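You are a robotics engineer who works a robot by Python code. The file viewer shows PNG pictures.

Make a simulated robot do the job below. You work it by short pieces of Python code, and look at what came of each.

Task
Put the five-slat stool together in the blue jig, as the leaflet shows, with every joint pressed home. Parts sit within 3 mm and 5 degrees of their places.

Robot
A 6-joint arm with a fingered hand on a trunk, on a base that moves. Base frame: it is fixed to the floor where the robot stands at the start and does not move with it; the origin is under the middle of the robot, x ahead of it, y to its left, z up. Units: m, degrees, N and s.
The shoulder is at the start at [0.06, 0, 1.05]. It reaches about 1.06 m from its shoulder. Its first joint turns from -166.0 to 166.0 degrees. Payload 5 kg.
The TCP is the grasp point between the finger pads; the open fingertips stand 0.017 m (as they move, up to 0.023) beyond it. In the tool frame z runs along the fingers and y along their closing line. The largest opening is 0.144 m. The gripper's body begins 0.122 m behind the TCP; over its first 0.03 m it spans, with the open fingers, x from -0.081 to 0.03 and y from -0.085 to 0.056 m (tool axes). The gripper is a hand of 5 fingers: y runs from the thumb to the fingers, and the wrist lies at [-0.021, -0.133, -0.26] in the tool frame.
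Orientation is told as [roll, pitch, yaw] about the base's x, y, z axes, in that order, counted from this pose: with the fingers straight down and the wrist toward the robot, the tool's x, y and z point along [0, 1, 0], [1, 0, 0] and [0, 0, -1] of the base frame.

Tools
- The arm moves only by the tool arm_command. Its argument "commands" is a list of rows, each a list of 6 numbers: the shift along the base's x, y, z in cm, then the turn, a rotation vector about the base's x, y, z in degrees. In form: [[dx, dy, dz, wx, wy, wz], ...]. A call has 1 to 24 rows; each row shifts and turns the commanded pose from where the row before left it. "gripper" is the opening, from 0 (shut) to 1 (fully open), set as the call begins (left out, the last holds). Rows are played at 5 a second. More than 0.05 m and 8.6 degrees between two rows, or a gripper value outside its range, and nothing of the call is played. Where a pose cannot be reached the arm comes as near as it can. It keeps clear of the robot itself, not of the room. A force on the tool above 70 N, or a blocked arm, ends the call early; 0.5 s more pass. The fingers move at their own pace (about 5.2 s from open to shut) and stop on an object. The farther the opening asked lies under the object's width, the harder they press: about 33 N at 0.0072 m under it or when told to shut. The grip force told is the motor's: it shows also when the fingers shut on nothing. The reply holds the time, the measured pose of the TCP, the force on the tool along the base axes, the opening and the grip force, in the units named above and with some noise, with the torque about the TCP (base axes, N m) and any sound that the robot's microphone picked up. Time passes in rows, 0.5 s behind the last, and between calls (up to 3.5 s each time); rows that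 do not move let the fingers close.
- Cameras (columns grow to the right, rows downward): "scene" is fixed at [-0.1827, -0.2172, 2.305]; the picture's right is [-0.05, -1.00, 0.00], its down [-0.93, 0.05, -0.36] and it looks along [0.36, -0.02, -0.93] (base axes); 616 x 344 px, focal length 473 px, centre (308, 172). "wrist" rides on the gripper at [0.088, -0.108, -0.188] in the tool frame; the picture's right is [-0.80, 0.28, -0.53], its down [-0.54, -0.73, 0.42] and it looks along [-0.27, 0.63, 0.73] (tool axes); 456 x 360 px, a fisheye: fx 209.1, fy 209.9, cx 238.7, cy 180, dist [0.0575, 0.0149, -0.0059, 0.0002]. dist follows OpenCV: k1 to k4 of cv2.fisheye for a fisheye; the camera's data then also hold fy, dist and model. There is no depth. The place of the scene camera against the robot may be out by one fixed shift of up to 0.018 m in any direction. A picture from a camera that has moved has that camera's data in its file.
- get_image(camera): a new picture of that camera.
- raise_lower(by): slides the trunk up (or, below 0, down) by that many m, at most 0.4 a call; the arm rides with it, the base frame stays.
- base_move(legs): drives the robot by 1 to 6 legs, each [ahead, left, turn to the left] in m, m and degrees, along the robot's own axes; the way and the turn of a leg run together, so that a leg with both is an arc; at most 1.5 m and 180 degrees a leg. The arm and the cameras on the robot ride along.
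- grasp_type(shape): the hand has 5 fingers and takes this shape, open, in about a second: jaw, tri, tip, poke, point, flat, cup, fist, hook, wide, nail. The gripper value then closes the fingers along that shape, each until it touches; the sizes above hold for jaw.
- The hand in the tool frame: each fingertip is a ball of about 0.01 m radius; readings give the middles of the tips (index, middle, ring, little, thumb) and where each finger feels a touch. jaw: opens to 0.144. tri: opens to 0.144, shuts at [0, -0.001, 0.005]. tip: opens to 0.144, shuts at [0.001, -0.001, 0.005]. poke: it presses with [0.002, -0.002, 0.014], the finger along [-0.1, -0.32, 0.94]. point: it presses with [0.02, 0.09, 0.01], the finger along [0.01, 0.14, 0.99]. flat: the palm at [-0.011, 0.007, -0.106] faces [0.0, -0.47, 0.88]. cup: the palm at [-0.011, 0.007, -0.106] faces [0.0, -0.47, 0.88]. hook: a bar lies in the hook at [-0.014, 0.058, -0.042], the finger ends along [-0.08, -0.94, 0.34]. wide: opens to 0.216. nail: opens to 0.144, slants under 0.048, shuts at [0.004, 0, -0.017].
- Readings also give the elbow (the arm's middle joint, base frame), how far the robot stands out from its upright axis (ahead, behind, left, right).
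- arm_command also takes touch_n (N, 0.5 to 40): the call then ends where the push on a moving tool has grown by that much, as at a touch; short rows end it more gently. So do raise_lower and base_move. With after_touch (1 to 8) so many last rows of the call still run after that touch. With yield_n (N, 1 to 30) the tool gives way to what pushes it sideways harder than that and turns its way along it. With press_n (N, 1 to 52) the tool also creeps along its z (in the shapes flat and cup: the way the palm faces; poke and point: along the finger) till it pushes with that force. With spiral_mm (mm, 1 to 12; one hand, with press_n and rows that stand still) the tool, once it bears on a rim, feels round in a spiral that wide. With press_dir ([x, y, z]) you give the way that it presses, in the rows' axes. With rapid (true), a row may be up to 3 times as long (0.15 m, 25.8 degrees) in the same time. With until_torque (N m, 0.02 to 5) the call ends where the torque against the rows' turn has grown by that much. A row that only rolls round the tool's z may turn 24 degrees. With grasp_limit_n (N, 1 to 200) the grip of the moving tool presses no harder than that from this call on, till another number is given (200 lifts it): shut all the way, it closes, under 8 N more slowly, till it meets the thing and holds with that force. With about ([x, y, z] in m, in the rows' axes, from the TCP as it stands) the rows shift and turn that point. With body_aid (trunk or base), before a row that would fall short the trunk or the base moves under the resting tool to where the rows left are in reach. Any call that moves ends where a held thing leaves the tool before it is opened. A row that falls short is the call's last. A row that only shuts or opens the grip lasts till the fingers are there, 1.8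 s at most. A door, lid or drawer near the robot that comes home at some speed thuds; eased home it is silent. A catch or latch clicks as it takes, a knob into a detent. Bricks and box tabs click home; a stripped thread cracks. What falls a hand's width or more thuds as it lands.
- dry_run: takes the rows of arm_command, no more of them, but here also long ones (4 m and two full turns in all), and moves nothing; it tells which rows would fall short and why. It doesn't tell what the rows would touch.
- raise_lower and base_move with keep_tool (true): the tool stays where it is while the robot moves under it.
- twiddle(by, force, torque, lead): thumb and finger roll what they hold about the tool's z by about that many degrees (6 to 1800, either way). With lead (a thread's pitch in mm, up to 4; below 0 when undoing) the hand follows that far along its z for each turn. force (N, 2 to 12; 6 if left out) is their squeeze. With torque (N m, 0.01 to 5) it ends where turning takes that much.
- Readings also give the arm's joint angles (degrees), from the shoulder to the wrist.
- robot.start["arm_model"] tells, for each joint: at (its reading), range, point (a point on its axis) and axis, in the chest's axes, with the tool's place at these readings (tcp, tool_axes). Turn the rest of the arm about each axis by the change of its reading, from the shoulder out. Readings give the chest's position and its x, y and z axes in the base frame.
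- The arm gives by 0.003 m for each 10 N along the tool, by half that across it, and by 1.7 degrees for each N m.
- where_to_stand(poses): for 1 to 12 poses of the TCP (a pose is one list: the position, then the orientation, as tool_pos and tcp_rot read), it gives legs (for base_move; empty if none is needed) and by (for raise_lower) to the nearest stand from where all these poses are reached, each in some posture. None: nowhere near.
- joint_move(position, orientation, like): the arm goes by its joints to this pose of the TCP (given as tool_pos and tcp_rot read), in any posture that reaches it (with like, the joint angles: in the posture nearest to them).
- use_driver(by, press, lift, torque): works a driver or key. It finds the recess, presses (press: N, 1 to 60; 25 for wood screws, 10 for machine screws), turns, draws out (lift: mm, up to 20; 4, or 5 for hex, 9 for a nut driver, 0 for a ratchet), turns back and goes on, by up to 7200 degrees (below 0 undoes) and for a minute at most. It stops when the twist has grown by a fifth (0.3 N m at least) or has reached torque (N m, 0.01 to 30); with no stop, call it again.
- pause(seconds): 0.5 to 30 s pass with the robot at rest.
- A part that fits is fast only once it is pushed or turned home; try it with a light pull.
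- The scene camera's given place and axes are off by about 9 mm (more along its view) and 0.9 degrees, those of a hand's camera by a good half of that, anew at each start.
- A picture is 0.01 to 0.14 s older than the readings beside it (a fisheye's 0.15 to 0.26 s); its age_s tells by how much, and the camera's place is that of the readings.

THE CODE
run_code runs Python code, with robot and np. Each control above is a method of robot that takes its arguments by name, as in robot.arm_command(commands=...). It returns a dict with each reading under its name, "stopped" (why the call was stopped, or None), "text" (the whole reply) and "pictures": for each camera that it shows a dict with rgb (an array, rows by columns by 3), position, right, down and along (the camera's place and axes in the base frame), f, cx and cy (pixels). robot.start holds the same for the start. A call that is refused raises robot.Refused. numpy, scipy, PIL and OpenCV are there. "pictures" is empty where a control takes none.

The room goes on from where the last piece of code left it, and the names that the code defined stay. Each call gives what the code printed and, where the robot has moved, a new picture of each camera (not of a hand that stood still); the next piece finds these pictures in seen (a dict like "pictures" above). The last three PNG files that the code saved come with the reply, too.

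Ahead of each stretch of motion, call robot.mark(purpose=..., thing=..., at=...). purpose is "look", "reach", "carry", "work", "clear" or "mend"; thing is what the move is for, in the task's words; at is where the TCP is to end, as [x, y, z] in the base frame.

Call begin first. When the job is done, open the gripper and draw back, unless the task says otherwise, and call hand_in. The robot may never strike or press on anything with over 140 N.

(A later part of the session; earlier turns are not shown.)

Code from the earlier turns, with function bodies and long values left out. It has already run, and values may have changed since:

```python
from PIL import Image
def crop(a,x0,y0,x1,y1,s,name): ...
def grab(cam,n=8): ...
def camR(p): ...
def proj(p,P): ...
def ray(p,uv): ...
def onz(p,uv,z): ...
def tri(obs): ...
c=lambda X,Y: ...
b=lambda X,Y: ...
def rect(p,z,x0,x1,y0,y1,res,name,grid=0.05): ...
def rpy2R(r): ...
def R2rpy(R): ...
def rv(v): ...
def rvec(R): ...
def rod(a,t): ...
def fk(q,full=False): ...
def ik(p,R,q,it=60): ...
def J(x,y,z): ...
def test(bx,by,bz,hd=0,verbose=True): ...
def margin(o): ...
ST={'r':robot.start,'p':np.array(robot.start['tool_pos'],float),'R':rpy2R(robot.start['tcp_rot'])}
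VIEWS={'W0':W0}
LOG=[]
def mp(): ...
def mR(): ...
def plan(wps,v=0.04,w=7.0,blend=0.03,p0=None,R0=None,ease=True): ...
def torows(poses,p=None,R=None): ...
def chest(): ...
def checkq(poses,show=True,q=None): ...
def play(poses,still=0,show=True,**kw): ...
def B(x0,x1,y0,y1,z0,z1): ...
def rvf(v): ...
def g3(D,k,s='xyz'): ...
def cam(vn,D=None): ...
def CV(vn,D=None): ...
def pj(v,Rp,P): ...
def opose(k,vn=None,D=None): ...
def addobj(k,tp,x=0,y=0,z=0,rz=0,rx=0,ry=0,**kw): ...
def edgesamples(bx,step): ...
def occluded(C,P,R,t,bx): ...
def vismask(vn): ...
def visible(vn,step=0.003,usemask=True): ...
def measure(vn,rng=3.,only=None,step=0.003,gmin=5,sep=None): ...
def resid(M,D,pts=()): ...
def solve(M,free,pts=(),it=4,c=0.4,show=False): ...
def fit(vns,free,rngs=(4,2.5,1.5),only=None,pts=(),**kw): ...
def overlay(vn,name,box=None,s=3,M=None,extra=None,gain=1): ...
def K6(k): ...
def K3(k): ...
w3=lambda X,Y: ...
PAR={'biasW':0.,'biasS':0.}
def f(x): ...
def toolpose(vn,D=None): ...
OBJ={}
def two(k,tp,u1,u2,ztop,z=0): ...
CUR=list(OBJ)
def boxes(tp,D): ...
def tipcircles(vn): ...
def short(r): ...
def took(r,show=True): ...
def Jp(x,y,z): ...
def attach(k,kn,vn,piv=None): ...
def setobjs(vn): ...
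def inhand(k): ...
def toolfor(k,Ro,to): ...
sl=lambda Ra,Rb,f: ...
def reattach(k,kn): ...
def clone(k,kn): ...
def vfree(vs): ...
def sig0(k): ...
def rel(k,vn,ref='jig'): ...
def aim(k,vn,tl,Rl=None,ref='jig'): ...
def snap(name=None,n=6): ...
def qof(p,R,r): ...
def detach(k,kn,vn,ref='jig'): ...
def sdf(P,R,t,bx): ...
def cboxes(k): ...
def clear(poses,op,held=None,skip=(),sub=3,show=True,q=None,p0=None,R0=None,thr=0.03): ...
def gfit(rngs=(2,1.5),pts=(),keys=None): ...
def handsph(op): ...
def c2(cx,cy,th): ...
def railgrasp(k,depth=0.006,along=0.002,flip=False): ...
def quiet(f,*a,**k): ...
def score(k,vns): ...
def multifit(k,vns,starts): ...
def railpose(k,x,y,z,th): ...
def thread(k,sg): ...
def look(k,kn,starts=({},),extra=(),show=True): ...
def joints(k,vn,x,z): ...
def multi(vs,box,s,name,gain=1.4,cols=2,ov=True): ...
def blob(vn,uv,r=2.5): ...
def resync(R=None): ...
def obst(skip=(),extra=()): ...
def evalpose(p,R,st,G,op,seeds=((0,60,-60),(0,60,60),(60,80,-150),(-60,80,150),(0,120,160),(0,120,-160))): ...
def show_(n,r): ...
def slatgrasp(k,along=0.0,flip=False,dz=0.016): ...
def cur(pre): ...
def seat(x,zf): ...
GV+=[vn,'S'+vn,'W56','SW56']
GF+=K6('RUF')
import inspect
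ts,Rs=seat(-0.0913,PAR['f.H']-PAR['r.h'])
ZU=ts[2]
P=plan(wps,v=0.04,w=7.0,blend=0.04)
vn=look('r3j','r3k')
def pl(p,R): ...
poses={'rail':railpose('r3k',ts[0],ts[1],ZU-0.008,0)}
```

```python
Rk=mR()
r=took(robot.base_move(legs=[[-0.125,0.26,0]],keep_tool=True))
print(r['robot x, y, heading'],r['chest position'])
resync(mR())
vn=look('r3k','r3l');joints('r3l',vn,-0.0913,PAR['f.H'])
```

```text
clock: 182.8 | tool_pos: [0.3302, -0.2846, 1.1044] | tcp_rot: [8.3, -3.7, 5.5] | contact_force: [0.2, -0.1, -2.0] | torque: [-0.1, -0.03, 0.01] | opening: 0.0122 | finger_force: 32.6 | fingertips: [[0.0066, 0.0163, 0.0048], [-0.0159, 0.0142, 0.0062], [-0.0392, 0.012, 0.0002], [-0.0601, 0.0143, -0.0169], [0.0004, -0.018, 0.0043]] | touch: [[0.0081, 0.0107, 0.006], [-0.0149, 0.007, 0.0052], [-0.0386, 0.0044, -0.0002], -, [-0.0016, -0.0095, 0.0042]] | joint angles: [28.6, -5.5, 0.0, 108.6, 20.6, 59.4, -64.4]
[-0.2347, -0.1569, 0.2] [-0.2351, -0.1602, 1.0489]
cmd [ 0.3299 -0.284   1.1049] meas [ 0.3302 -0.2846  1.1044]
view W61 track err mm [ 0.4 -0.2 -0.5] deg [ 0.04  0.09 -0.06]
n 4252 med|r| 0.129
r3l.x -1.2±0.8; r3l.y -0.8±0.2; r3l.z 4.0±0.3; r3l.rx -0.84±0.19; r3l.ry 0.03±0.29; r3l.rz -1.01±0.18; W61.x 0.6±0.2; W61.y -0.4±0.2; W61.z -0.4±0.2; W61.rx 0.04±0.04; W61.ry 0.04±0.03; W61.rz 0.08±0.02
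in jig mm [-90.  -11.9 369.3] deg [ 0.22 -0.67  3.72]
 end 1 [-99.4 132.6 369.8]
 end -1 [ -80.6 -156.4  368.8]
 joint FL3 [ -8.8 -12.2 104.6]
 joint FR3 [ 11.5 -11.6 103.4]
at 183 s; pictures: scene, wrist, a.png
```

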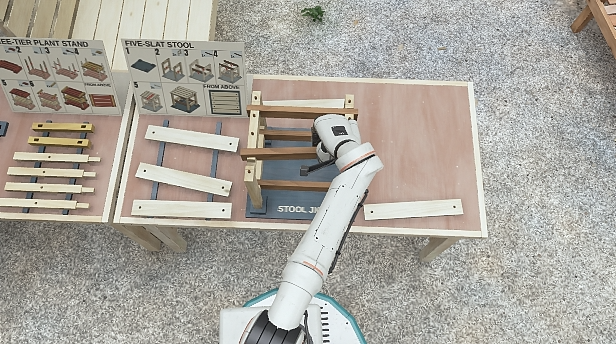

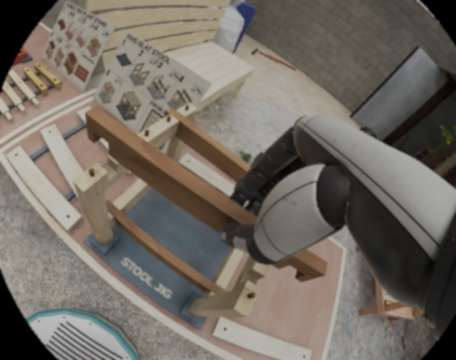

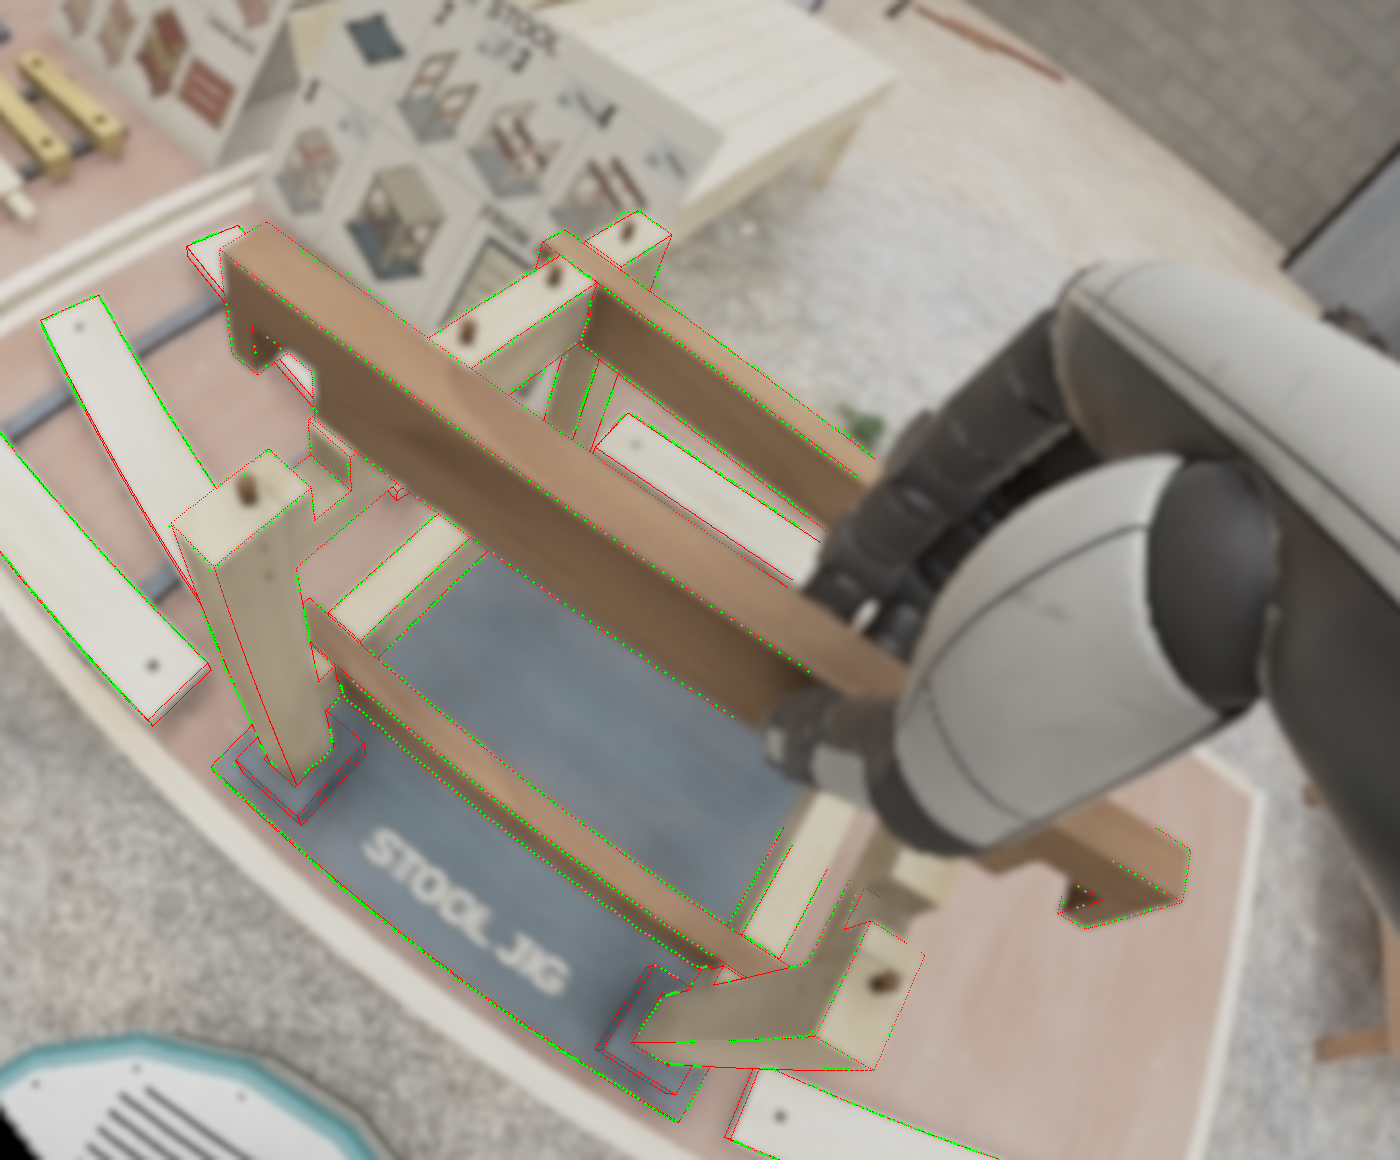

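```python
wps=[aim('r3l',vn,ts+[0,0,0.075],Rs),aim('r3l',vn,ts+[0,0,0.052],Rs)]
P=plan(wps,v=0.015,w=2.0,blend=0.01);print(len(P));w,_=clear(P,0.018,'r3l')
assert w>0.003
r=play(P,touch_n=5)
vn=look('r3l','r3m');joints('r3m',vn,-0.0913,PAR['f.H'])
```

```text
6
0 [-0.089 -0.053  0.399] [ 28.  -6. 110.  21.  58. -63.] dq1  held-FR3 44
1 [-0.09  -0.048  0.389] [ 27.  -7. 112.  21.  55. -61.] dq2  held-FL3 35
2 [-0.092 -0.044  0.377] [ 26.  -7. 114.  21.  52. -59.] dq2  held-FL3 28 held-FR3 29
3 [-0.092 -0.043  0.365] [ 26.  -7. 115.  22.  50. -59.] dq2  held-FL3 20 held-FR3 20
4 [-0.092 -0.043  0.357] [ 26.  -7. 116.  24.  49. -59.] dq1  held-FL3 12 held-FR3 12
5 [-0.092 -0.043  0.353] [ 26.  -7. 117.  24.  49. -60.] dq0  held-FL3 8 held-FR3 8
clock: 185.5 | tool_pos: [0.3273, -0.2705, 1.0543] | tcp_rot: [8.4, -2.9, 1.6] | contact_force: [1.2, 0.5, -1.7] | torque: [-0.05, -0.01, -0.03] | opening: 0.0121 | finger_force: 33.3 | fingertips: [[0.0066, 0.0163, 0.0048], [-0.0159, 0.0142, 0.0062], [-0.0392, 0.012, 0.0002], [-0.0601, 0.0143, -0.0169], [0.0004, -0.018, 0.0043]] | touch: [[0.0077, 0.0097, 0.0049], [-0.015, 0.0069, 0.0047], [-0.0383, 0.0043, -0.0001], -, [-0.0017, -0.0105, 0.0039]] | joint angles: [26.2, -6.3, 0.0, 116.4, 24.2, 48.9, -59.7]
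view W62 track err mm [0.3 0.1 0.5] deg [0.25 0.14 0.06]
n 4351 med|r| 0.129
r3m.x -1.0±0.9; r3m.y -0.9±0.2; r3m.z 4.0±0.3; r3m.rx 0.07±0.19; r3m.ry 0.01±0.33; r3m.rz -0.01±0.20; W62.x 0.1±0.1; W62.y -0.4±0.2; W62.z -1.1±0.1; W62.rx 0.04±0.04; W62.ry -0.06±0.03; W62.rz -0.03±0.02
in jig mm [-92.1   0.5 318.5] deg [ 0.21  0.05 -0.24]
 end 1 [-91.5 145.3 319. ]
 end -1 [ -92.7 -144.3  318. ]
 joint FL3 [-0.6  0.5 53.7]
 joint FR3 [-0.4  0.5 52.6]
at 185 s; pictures: scene, wrist, a.png
```

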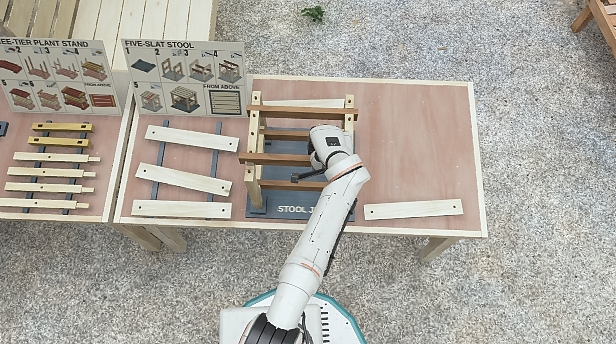

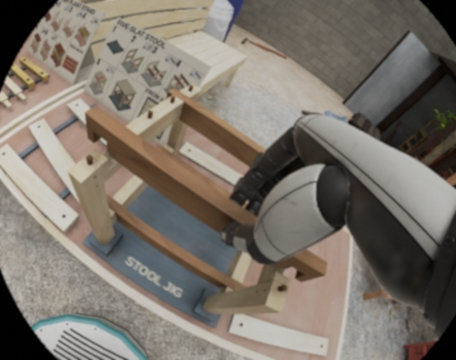

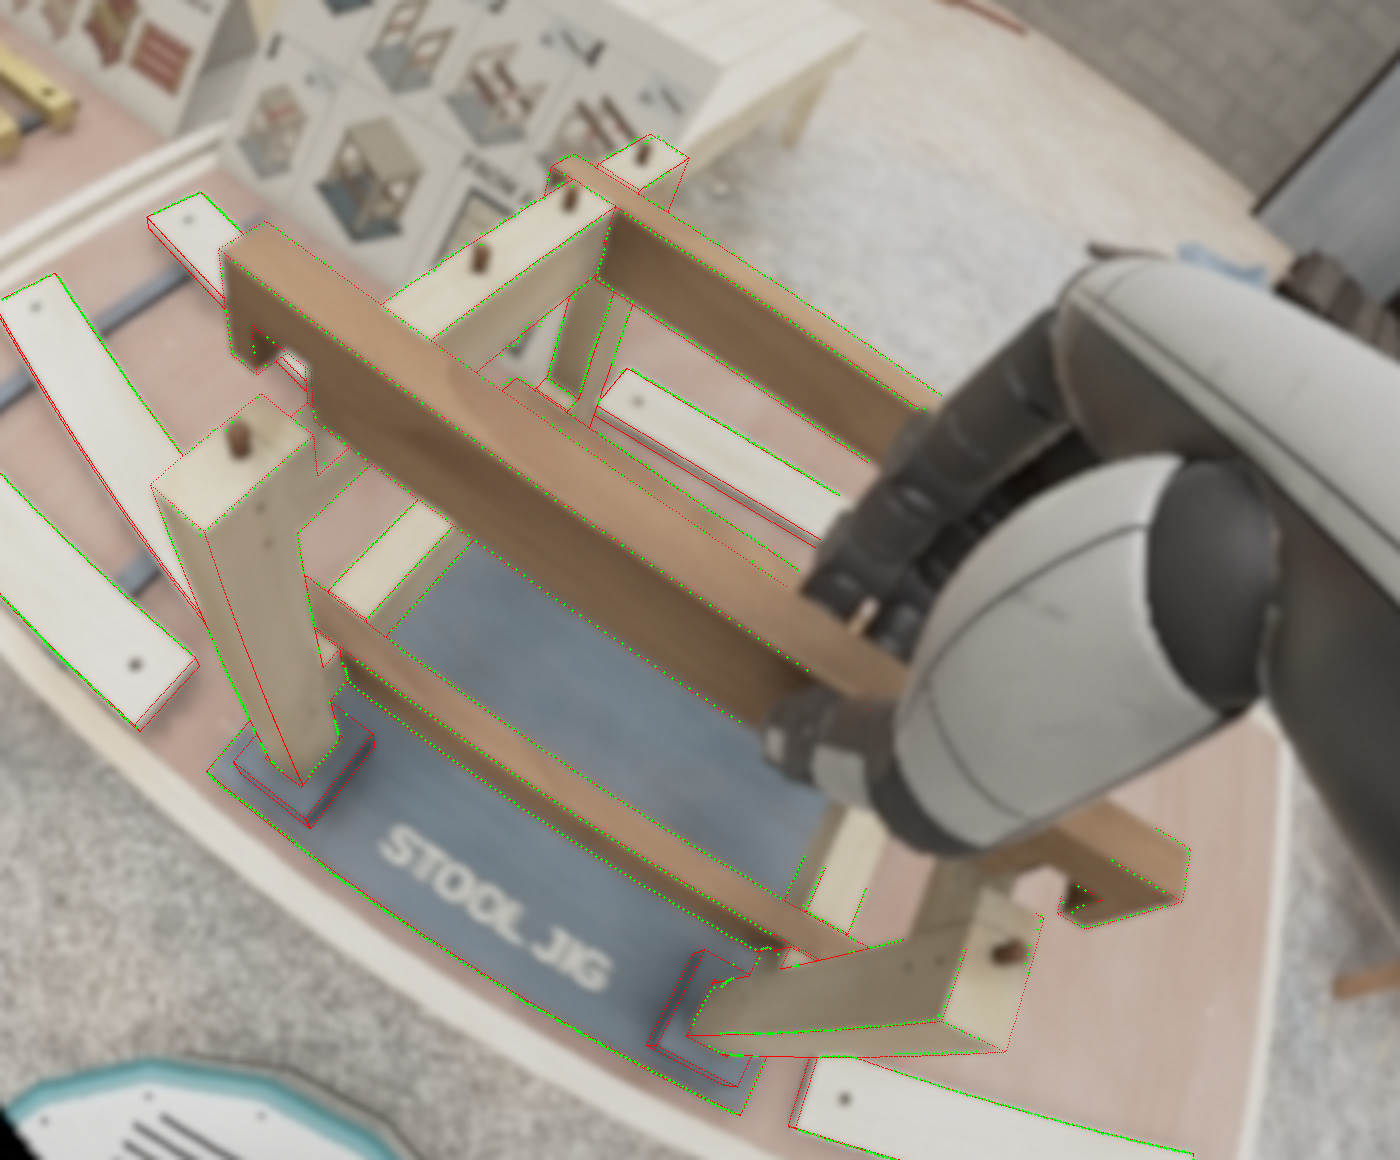

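```python
wps=[aim('r3m',vn,ts+[0,0,0.036],Rs),aim('r3m',vn,ts+[0,0,-0.001],Rs)]
P=plan(wps,v=0.005,w=2.0,blend=0.0);print(len(P))
r=play(P,touch_n=7)
vn=look('r3m','r3n');joints('r3n',vn,-0.0913,PAR['f.H'])
```

```text
13
clock: 188.5 | tool_pos: [0.3288, -0.2727, 1.0002] | tcp_rot: [8.1, -2.9, 1.6] | contact_force: [0.1, 0.7, -0.8] | torque: [-0.01, -0.01, 0.01] | opening: 0.0121 | finger_force: 32.8 | fingertips: [[0.0066, 0.0163, 0.0048], [-0.0157, 0.0142, 0.0045], [-0.0392, 0.012, 0.0002], [-0.0601, 0.0143, -0.0169], [0.0004, -0.018, 0.0043]] | touch: [[0.0069, 0.0097, 0.0054], [-0.0156, 0.0069, 0.0057], [-0.0376, 0.0041, 0.0], -, [-0.0015, -0.0101, 0.0043]] | joint angles: [26.1, -3.4, 0.0, 121.2, 32.0, 41.7, -65.3]
view W63 track err mm [ 1.3 -0.8  0.6] deg [0.2  0.13 0.11]
n 4077 med|r| 0.128
r3n.x -0.6±0.9; r3n.y -0.9±0.2; r3n.z 4.0±0.4; r3n.rx -0.24±0.19; r3n.ry -0.30±0.37; r3n.rz -0.03±0.23; W63.x -0.4±0.1; W63.y 0.3±0.1; W63.z 0.2±0.1; W63.rx 0.09±0.04; W63.ry 0.03±0.02; W63.rz -0.06±0.01
in jig mm [-90.9   0.  266.1] deg [-0.28 -0.2  -0.27]
 end 1 [-90.2 144.8 265.4]
 end -1 [ -91.6 -144.8  266.8]
 joint FL3 [0.5 0.1 0.1]
 joint FR3 [0.5 0.2 1.4]
at 188 s; pictures: scene, wrist, a.png
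```

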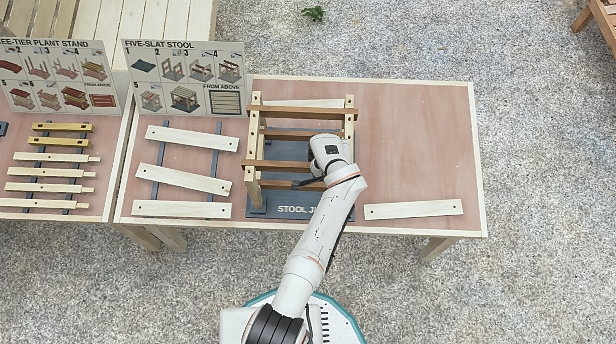

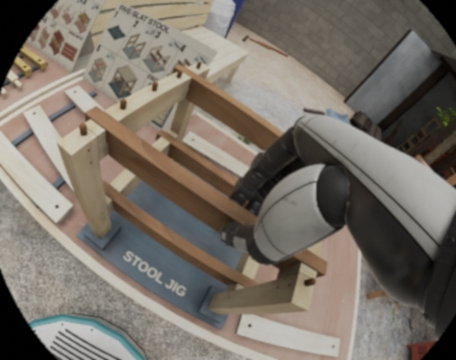

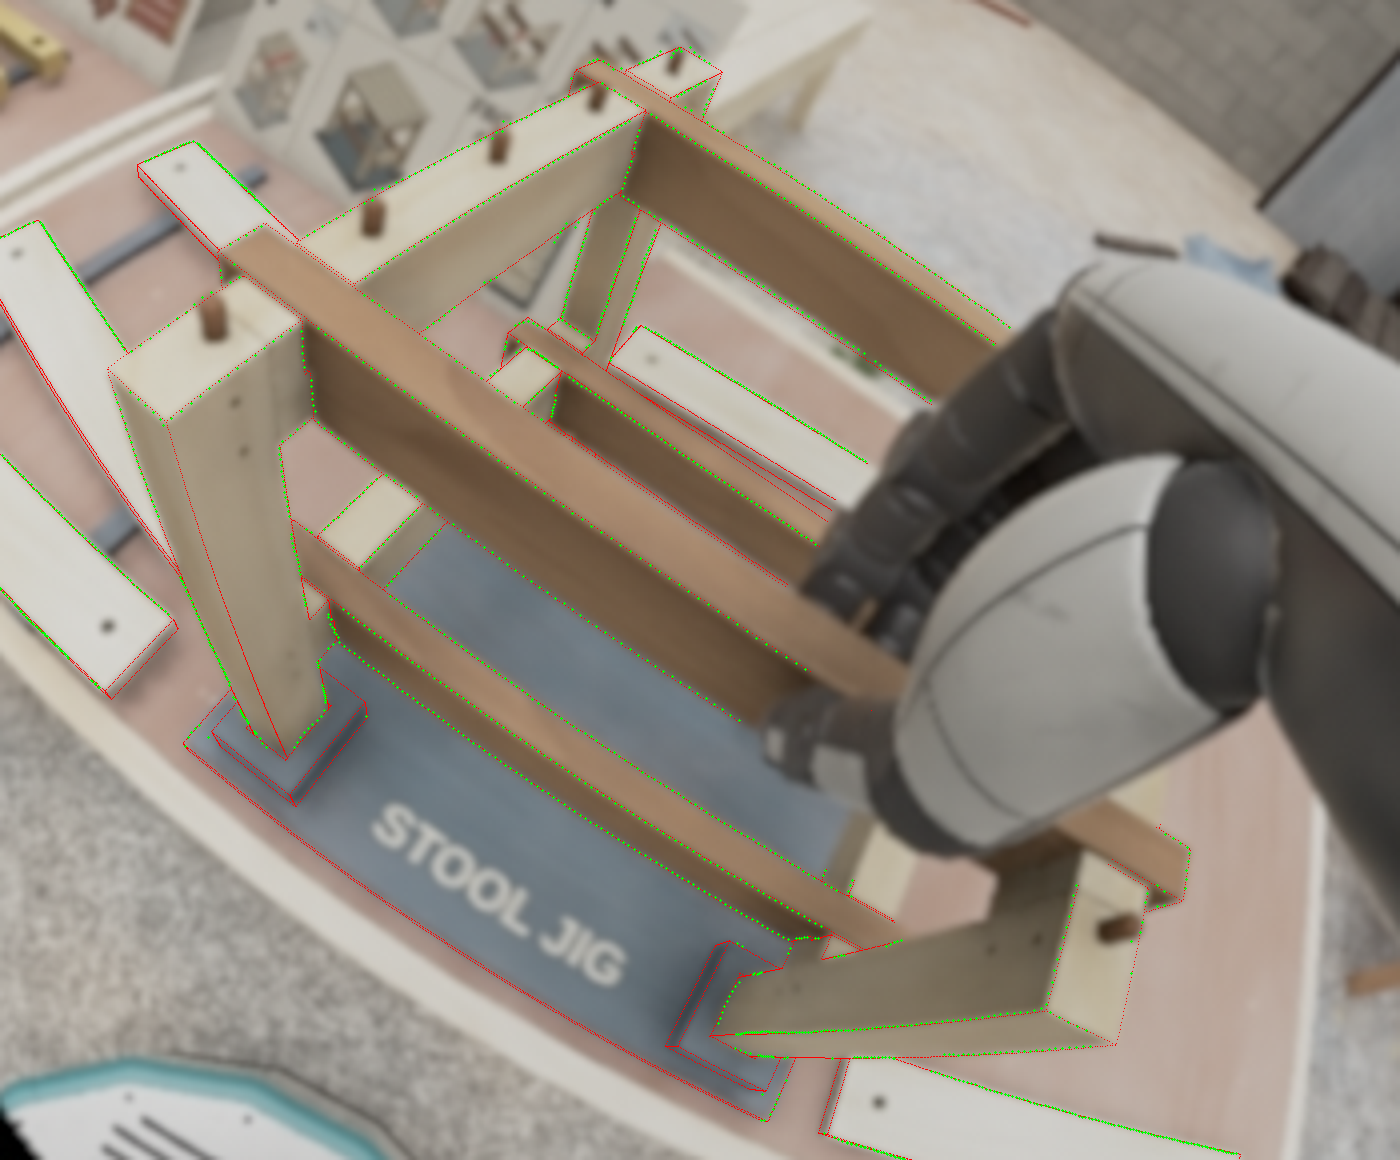

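```python
p=ST['p']+[0,0,-0.009]
robot.mark(purpose='work',thing='second upper rail',at=[float(x) for x in mp()-[0,0,0.002]])
r=play(plan([(p,None)],v=0.003,ease=False),still=3)
vn=look('r3n','r3o');joints('r3o',vn,-0.0913,PAR['f.H'])
crop(VIEWS[vn]['rgb'],55,55,215,165,8,'b.png')
```

```text
clock: 189.7 | tool_pos: [0.3281, -0.2723, 0.9999] | tcp_rot: [8.2, -3.3, 1.6] | contact_force: [-1.2, 2.0, 16.4] | mean force: [-1.69, 1.73, 16.19] | torque: [-0.04, 0.03, 0.04] | opening: 0.0123 | finger_force: 32.7 | fingertips: [[0.007, 0.0159, 0.0054], [-0.0157, 0.0142, 0.0045], [-0.0392, 0.012, 0.0002], [-0.0601, 0.0143, -0.0169], [0.0004, -0.018, 0.0043]] | touch: [[0.0087, 0.0102, 0.0049], [-0.0149, 0.0069, 0.0046], [-0.0374, 0.0029, -0.0003], -, [-0.0004, -0.0101, 0.004]] | joint angles: [26.1, -3.2, 0.0, 121.3, 32.8, 41.2, -65.9]
view W64 track err mm [ 0.7 -0.2  8.9] deg [ 0.23 -0.18  0.01]
n 4053 med|r| 0.13
r3o.x -0.7±0.9; r3o.y -0.7±0.2; r3o.z 3.5±0.3; r3o.rx 0.33±0.19; r3o.ry 0.32±0.37; r3o.rz -0.04±0.23; W64.x 0.2±0.1; W64.y -0.5±0.1; W64.z -0.4±0.1; W64.rx -0.02±0.03; W64.ry -0.01±0.02; W64.rz -0.05±0.02
in jig mm [-90.8  -0.1 265.5] deg [-0.04 -0.2  -0.24]
 end 1 [-90.2 144.7 265.4]
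 end -1 [ -91.4 -144.9  265.6]
 joint FL3 [ 0.5 -0.2  0.1]
 joint FR3 [ 0.7 -0.   0.2]
at 190 s; pictures: scene, wrist, a.png, b.png
```

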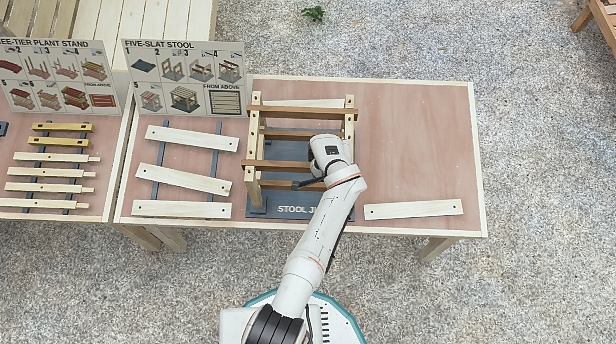

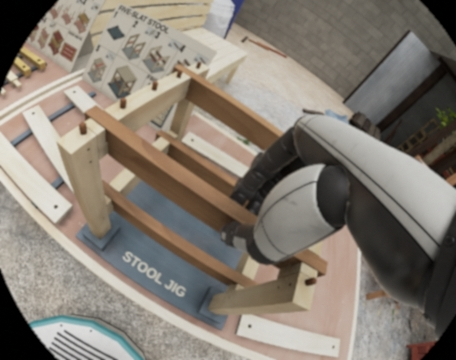

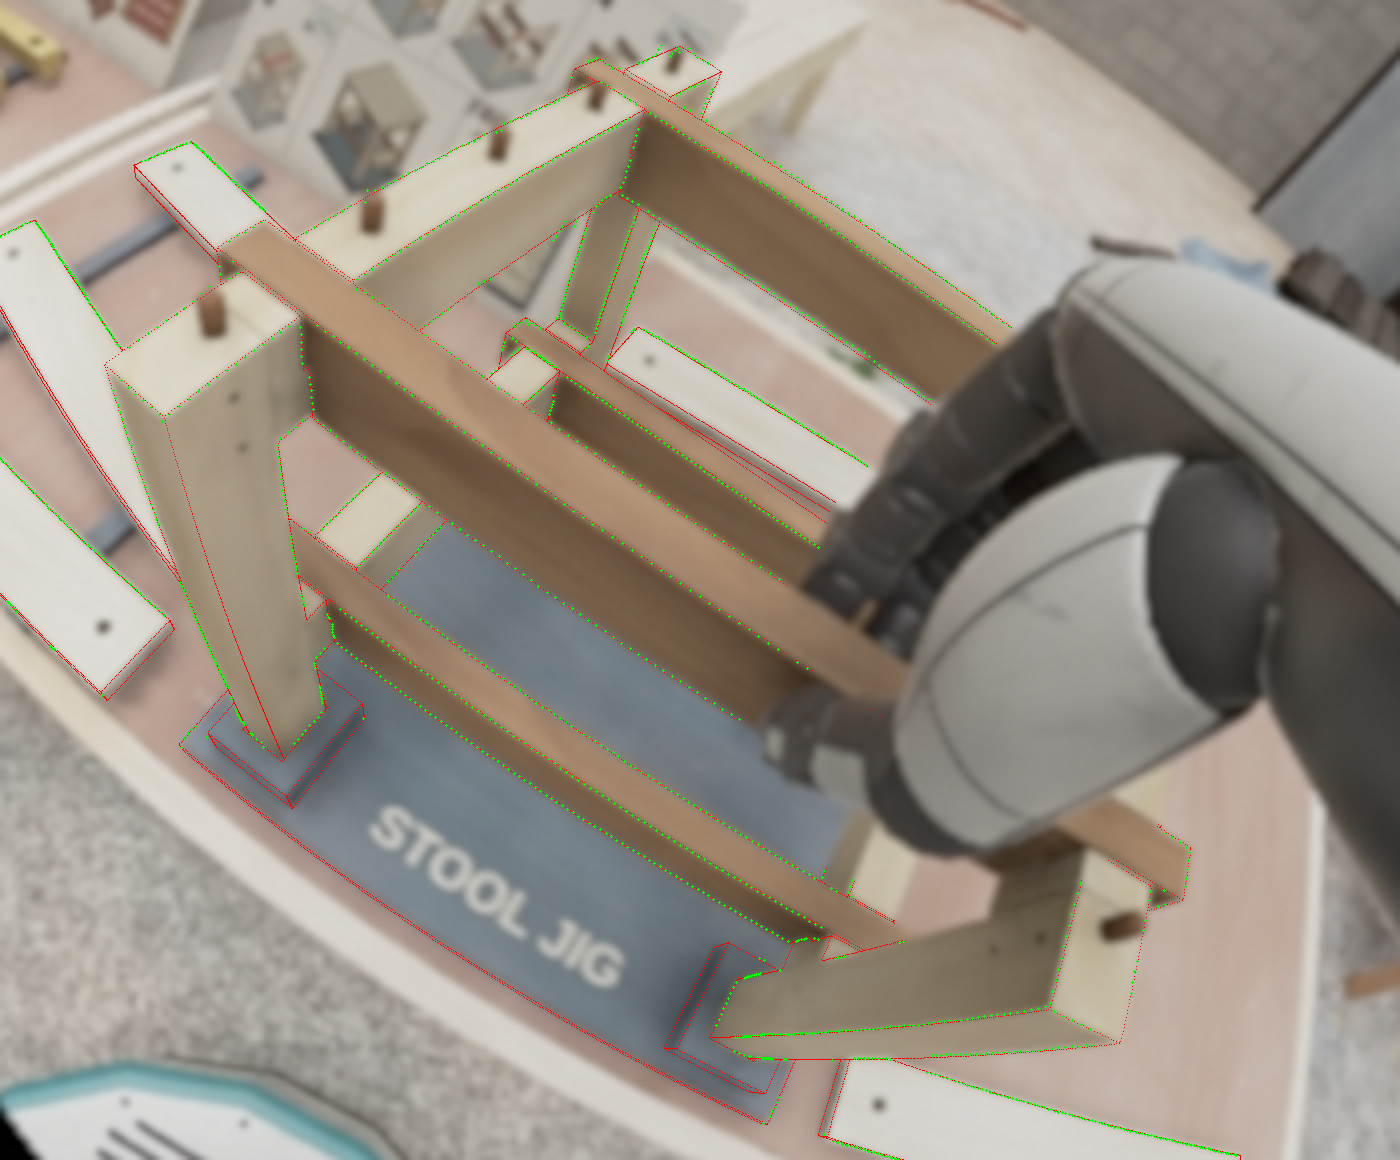

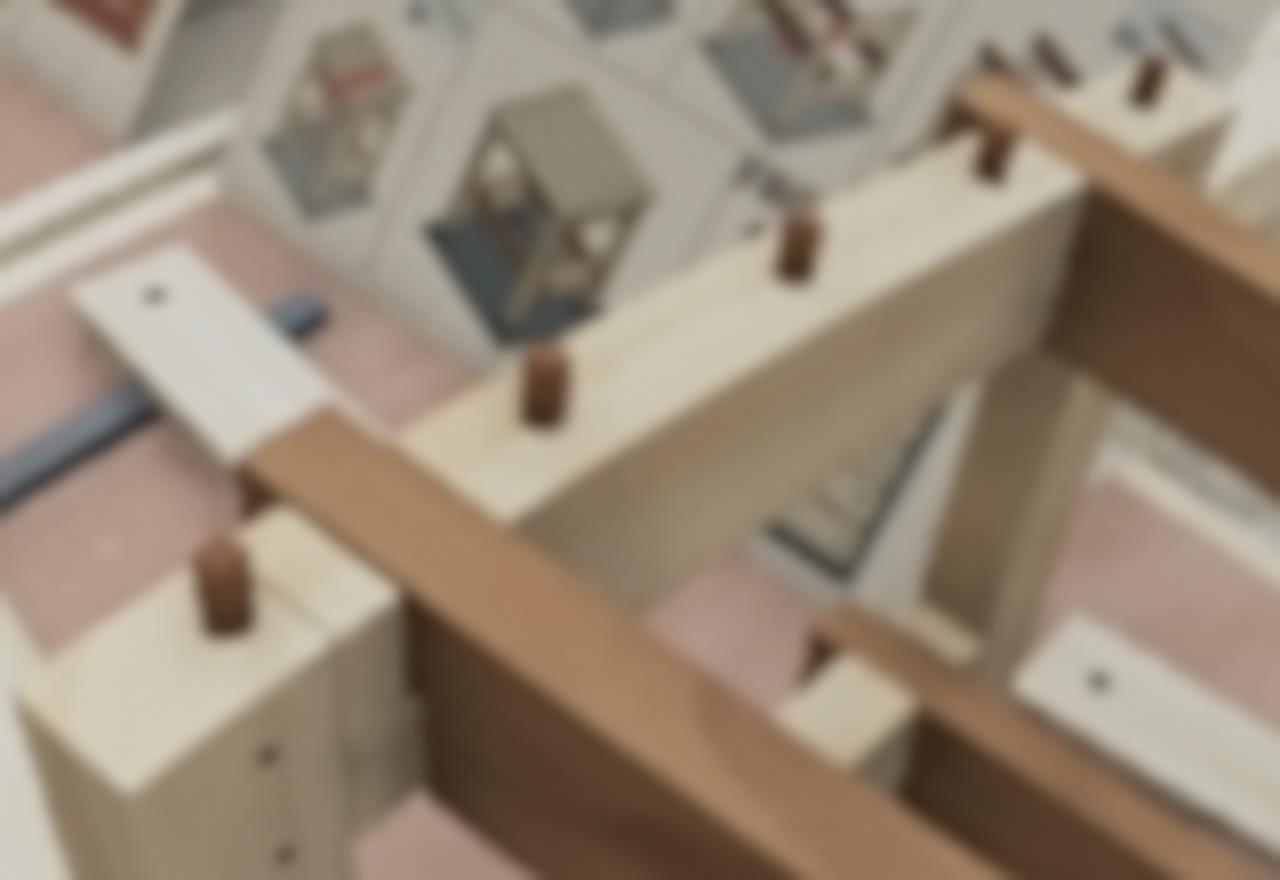

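```python
from scipy.spatial import ConvexHull
from scipy.ndimage import gaussian_filter
from scipy.optimize import least_squares
def dowelsil(vn,F,x,y,r,h,c):
    R,t=opose(F,vn);a=np.linspace(0,2*np.pi,40,endpoint=False)
    Q=np.vstack([np.c_[x+rr*np.cos(a),y+rr*np.sin(a),np.full(40,PAR['f.H']+z)] for rr,z in((r,0),(r,h-c),(r-c*0.6,h))])
    cv=CV(vn);uv=np.array([proj(cv,t+R@q) for q in Q]);return uv,ConvexHull(uv)
print(proj(CV('W64'),Jp(-0.122,0.145,0.3115)))
ims=[]
for vn_,F,x in[('W64','FL3',-0.122),('W64','FL3',-0.061),('W64','FL3',0),('W64','FL3',0.061),('W64','FL3',0.122),('W64','FR3',-0.122),('W62','FL3',-0.122),('W62','FR3',-0.122)]:
    uv,H=dowelsil(vn_,F,x,0,0.004,0.016,0.002);c=np.round(uv.mean(0)).astype(int);s=16
    im=Image.fromarray(np.clip(VIEWS[vn_]['rgb'],0,255).astype(np.uint8)).crop((c[0]-11,c[1]-11,c[0]+11,c[1]+11)).resize((22*s,22*s),Image.BICUBIC)
    d=ImageDraw.Draw(im);pts=[tuple((uv[i]-c+11)*s) for i in H.vertices];d.line(pts+pts[:1],fill=(0,255,0));ims.append(np.array(im))
Image.fromarray(np.vstack([np.hstack(ims[:4]),np.hstack(ims[4:])])).save('a.png')
```

```text
[ 83.1723 132.8352]
Traceback (most recent call last):
  File "code96", line 13, in <module>
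    d=ImageDraw.Draw(im);pts=[tuple((uv[i]-c+11)*s) for i in H.vertices];d.line(pts+pts[:1],fill=(0,255,0));ims.append(np.array(im))
      ^^^^^^^^^
NameError: name 'ImageDraw' is not defined
at 190 s; pictures: none, as the robot has not moved
```

```python
from PIL import ImageDraw
def showdow(lst,r,h,cc,name='a.png'):
    ims=[]
    for vn_,F,x in lst:
        uv,H=dowelsil(vn_,F,x,0,r,h,cc);c=np.round(uv.mean(0)).astype(int);s=16
        im=Image.fromarray(np.clip(VIEWS[vn_]['rgb'],0,255).astype(np.uint8)).crop((c[0]-11,c[1]-11,c[0]+11,c[1]+11)).resize((22*s,22*s),Image.BICUBIC)
        d=ImageDraw.Draw(im);pts=[tuple((uv[i]-c+11)*s) for i in H.vertices];d.line(pts+pts[:1],fill=(0,255,0));ims.append(np.array(im))
    Image.fromarray(np.vstack([np.hstack(ims[i:i+4]) for i in range(0,len(ims),4)])).save(name)
def dl(pt): return [('W64','FL3',-2*pt),('W64','FL3',-pt),('W64','FL3',0),('W64','FL3',pt),('W64','FL3',2*pt),('W64','FR3',-2*pt),('W62','FL3',-2*pt),('W62','FR3',-2*pt),('W61','FL3',-2*pt),('W61','FR3',-2*pt),('W61','FL3',0),('W61','FL3',2*pt)]
showdow(dl(0.061),0.004,0.016,0.002)
```

```text
at 190 s; pictures: a.png
```

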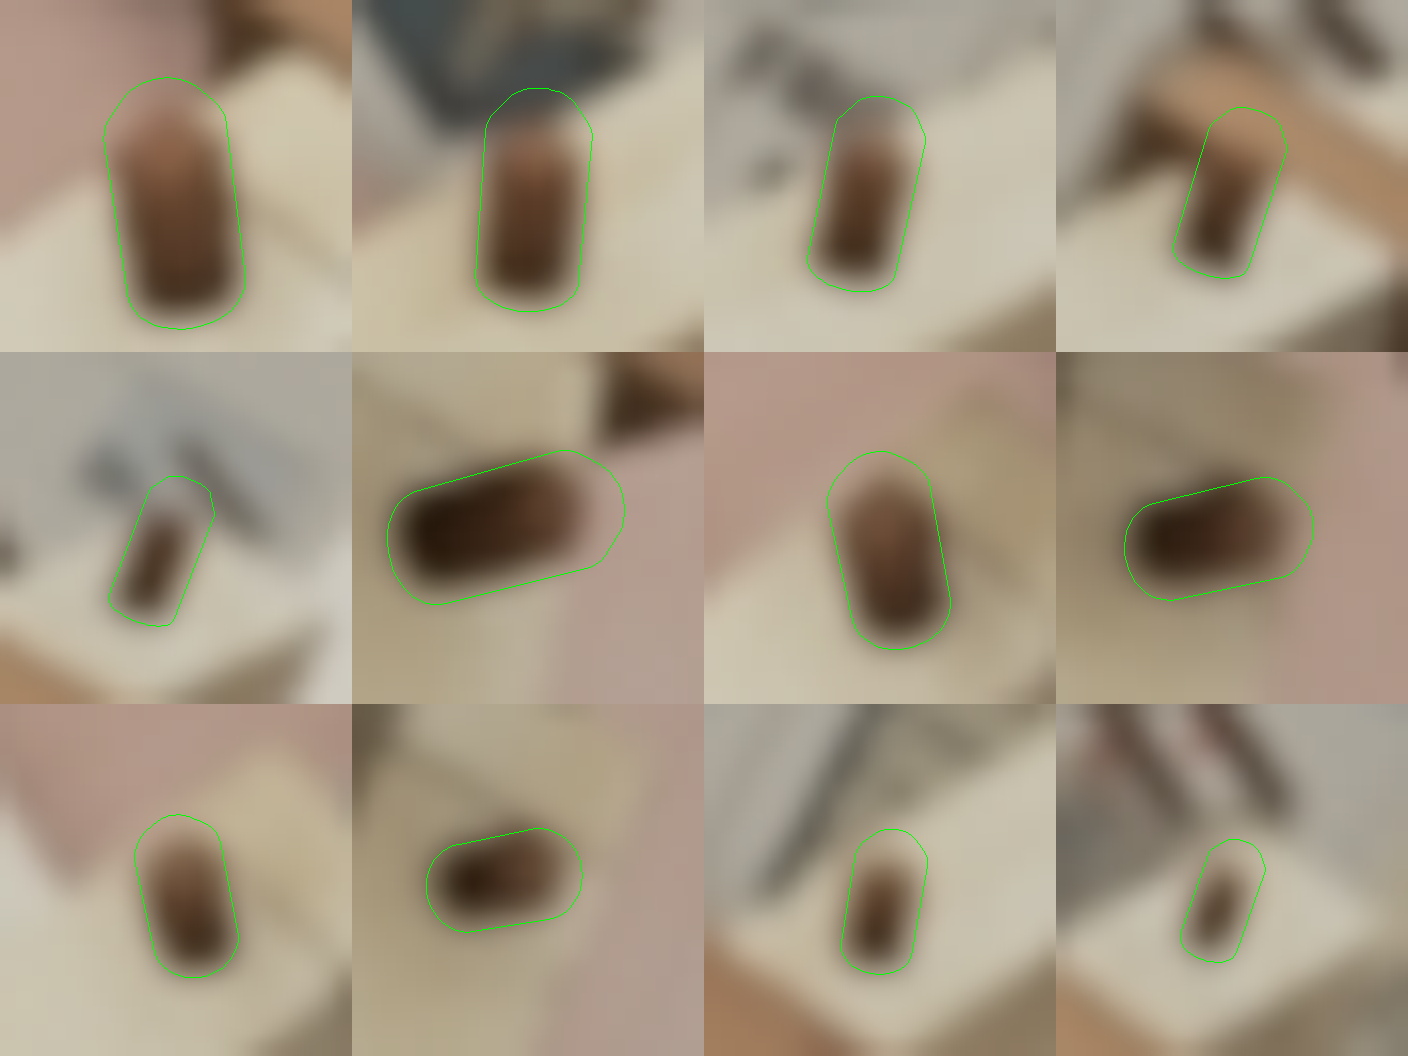

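```python
showdow(dl(0.061),0.004,0.013,0.0001)
seenop=set()
for l in LOG:
    if 'fingertips' in l:
        k=round(l['opening'],2)
        if k not in seenop and all(t is None for t in l.get('touch',[None])):
            seenop.add(k);print(l['opening'],l['shape'],l['fingertips'])
print([ (k,OBJ[k].get('par')) for k in CUR])
print(GV,GF)
```

```text
0.0906 jaw [[0.0079, 0.0538, 0.0059], [-0.0168, 0.0553, 0.0062], [-0.0391, 0.055, -0.0006], [-0.0594, 0.059, -0.0179], [0.0001, -0.0559, 0.0055]]
0.0623 jaw [[0.0085, 0.0416, 0.0061], [-0.0159, 0.0424, 0.0063], [-0.0395, 0.0418, -0.0003], [-0.0601, 0.0461, -0.0173], [0.0004, -0.0416, 0.0059]]
0.0268 jaw [[0.0079, 0.0232, 0.005], [-0.0164, 0.0237, 0.0065], [-0.0395, 0.0246, 0.0005], [-0.0612, 0.0268, -0.0167], [-0.0001, -0.0251, 0.0042]]
0.0218 jaw [[0.0091, 0.0208, 0.0062], [-0.0148, 0.0201, 0.0045], [-0.0391, 0.0196, 0.0008], [-0.0604, 0.0193, -0.0164], [0.001, -0.0209, 0.0042]]
0.0 jaw [[0.0088, 0.0072, 0.0057], [-0.0158, 0.004, 0.0049], [-0.0398, 0.0069, -0.0004], [-0.06, 0.0109, -0.0172], [0.0, -0.006, 0.0037]]
0.0365 jaw [[0.0095, 0.0274, 0.0063], [-0.0145, 0.0275, 0.0048], [-0.0393, 0.0288, 0.0007], [-0.0609, 0.0314, -0.0161], [0.0003, -0.0288, 0.0036]]
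[('jig', None), ('sE', None), ('sD', None), ('sA', None), ('sB', None), ('sC', None), ('RLN2', 'jig'), ('RLF2', 'jig'), ('r3o', 'tool'), ('RUF', 'jig'), ('FL3', 'jig'), ('FR3', 'jig')]
['S0', 'W0', 'W1', 'W2', 'W3', 'W4', 'W5', 'W8', 'SW8', 'W15', 'SW15', 'W16', 'W18', 'SW18', 'W21', 'SW21', 'W22', 'SW22', 'W24', 'SW24', 'W38', 'SW38', 'W37', 'SW37', 'W41', 'SW41', 'W50', 'SW50', 'W51', 'SW51', 'W53', 'SW53', 'W57', 'SW57', 'W56', 'SW56'] ['f.lw', 'f.lt', 'f.H', 'f.h1', 'f.h2', 'f.z2', 'f.nc1', 'f.nc2', 'f.nd1', 'f.nd2', 'f.nw', 'r.L', 'r.t', 'r.h', 'r.nw', 'r.nd', 's.w', 's.L', 's.t', 'j.px', 'j.py', 'j.pt', 'j.h', 'j.ix', 'j.iy', 'j.ox', 'j.oy', 'j.pn', 'sx', 'sy', 'tz', 'wc.x', 'wc.y', 'wc.z', 'wc.rx', 'wc.ry', 'wc.rz', 'sc.x', 'sc.y', 'sc.z', 'sc.rx', 'sc.ry', 'sc.rz', 'biasW', 'biasS', 'jig.x', 'jig.y', 'jig.rz', 'sA.x', 'sA.y', 'sA.rz', 'sB.x', 'sB.y', 'sB.rz', 'sC.x', 'sC.y', 'sC.rz', 'sD.x', 'sD.y', 'sD.rz', 'sE.x', 'sE.y', 'sE.rz', 'r1.x', 'r1.y', 'r1.rz', 'r2.x', 'r2.y', 'r2.rz', 'r3.x', 'r3.y', 'r3.rz', 'r4.x', 'r4.y', 'r4.rz', 'F1.x', 'F1.y', 'F1.rz', 'F2.x', 'F2.y', 'F2.rz', 'F2b.x', 'F2b.y', 'F2b.rz', 'sA.z', 'sB.z', 'sC.z', 'F1i.x', 'F1i.y', 'F1i.z', 'F1i.rx', 'F1i.ry', 'F1i.rz', 'FL.x', 'FL.y', 'FL.z', 'FL.rx', 'FL.ry', 'FL.rz', 'F2h.x', 'F2h.y', 'F2h.z', 'F2h.rx', 'F2h.ry', 'F2h.rz', 'FR.x', 'FR.y', 'FR.z', 'FR.rx', 'FR.ry', 'FR.rz', 'r3c.x', 'r3c.y', 'r3c.rz', 'r2i.x', 'r2i.y', 'r2i.z', 'r2i.rx', 'r2i.ry', 'r2i.rz', 'RLF2.x', 'RLF2.y', 'RLF2.z', 'RLF2.rx', 'RLF2.ry', 'RLF2.rz', 'FL2.x', 'FL2.y', 'FL2.z', 'FL2.rx', 'FL2.ry', 'FL2.rz', 'FR2.x', 'FR2.y', 'FR2.z', 'FR2.rx', 'FR2.ry', 'FR2.rz', 'r1j.x', 'r1j.y', 'r1j.z', 'r1j.rx', 'r1j.ry', 'r1j.rz', 'RLN2.x', 'RLN2.y', 'RLN2.z', 'RLN2.rx', 'RLN2.ry', 'RLN2.rz', 'FL3.x', 'FL3.y', 'FL3.z', 'FL3.rx', 'FL3.ry',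 'FL3.rz', 'FR3.x', 'FR3.y', 'FR3.z', 'FR3.rx', 'FR3.ry', 'FR3.rz', 'r4i.x', 'r4i.y', 'r4i.z', 'r4i.rx', 'r4i.ry', 'r4i.rz', 'RUF.x', 'RUF.y', 'RUF.z', 'RUF.rx', 'RUF.ry', 'RUF.rz']
at 190 s; pictures: a.png
```

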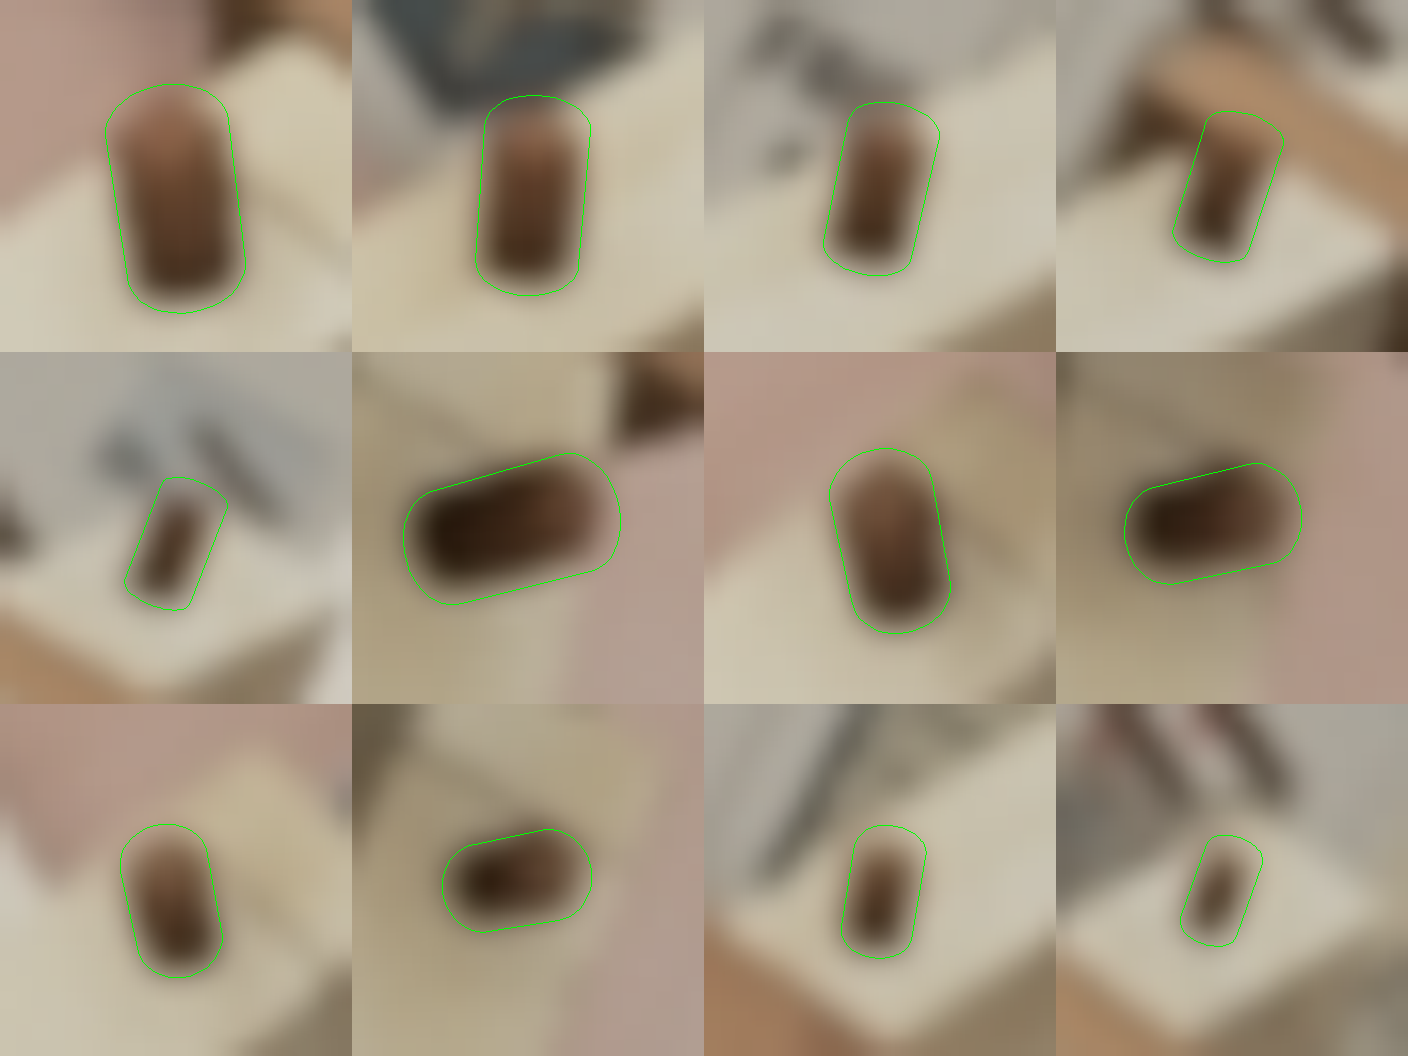

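```python
detach('r3o','RUN',vn)
pg,Rg=slatgrasp('sE',0.006);Rg=rv([0,0,2])@Rg
print(pg,R2rpy(Rg))
p0=ST['p'].copy();R0=ST['R'].copy()
P0=[(p0+[0,0,0.004],R0),(p0+[0,0,0.008],R0),(p0+[0,0,0.008],R0),(p0+[0,0,0.009],R0)]
wps=[(p0+[0,0,0.085],R0),(Jp(-0.115,-0.25,0.375),sl(R0,Rg,0.6)),(pg+[0,0.01,0.17],Rg),(pg+[0,0,0.045],Rg)]
P1=plan(wps,v=0.045,w=7,blend=0.06,p0=P0[-1][0]);print(len(P1))
w,_=clear(P1,0.07,skip=('RUN',),p0=P0[-1][0])
print(robot.dry_run(commands=torows(P0+P1))['text'][:300])
```

```text
[ 0.2634 -0.6117  0.7167] [0.     0.     2.5852]
16
0 [-0.092 -0.044  0.319] [ 26.  -5. 120.  29.  44. -63.] dq3  tips-FR3 23
1 [-0.092 -0.049  0.354] [ 27.  -6. 116.  24.  49. -60.] dq5  tips-FR3 32
2 [-0.095 -0.074  0.373] [ 30.  -6. 113.  22.  54. -63.] dq4  tips-FR3 47
3 [-0.1   -0.116  0.375] [ 35.  -4. 110.  21.  57. -68.] dq5  tips-FR3 40
4 [-0.105 -0.16   0.375] [ 40.  -1. 107.  21.  60. -74.] dq5  tips-FR3 38
5 [-0.11  -0.204  0.374] [ 44.   2. 103.  20.  63. -79.] dq4  tips-FR3 40
6 [-0.114 -0.244  0.366] [ 48.   6. 100.  20.  65. -83.] dq4  tips-FR3 60
7 [-0.117 -0.273  0.339] [ 50.   9. 100.  22.  63. -87.] dq4  tips-FR3 81
8 [-0.119 -0.299  0.303] [ 52.  13. 100.  24.  61. -91.] dq4  tips-FR3 99
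9 [-0.121 -0.324  0.266] [ 54.  17. 100.  27.  58. -96.] dq4  fingers-FR3 118
10 [-0.123 -0.348  0.229] [  55.   22.   99.   30.   55. -100.] dq4  fingers-FR3 139
11 [-0.125 -0.369  0.19 ] [  57.   27.   97.   33.   53. -104.] dq4  fingers-FR3 160
12 [-0.125 -0.379  0.149] [  57.   31.   97.   37.   50. -108.] dq4  tips-sE 122
13 [-0.125 -0.384  0.105] [  57.   36.   97.   41.   47. -112.] dq4  tips-sE 79
14 [-0.125 -0.386  0.076] [  58.   39.   97.   45.   45. -115.] dq3  tips-sE 50
15 [-0.125 -0.387  0.061] [  58.   40.   96.   46.   44. -117.] dq1  tips-sE 36
every row is in reach
fingertips at the last pose, as now bent (base frame): [[0.279, -0.604, 0.757], [0.278, -0.627, 0.757], [0.277, -0.65, 0.762], [0.28, -0.671, 0.779], [0.246, -0.613, 0.758]]
at 190 s; pictures: scene, wrist
```

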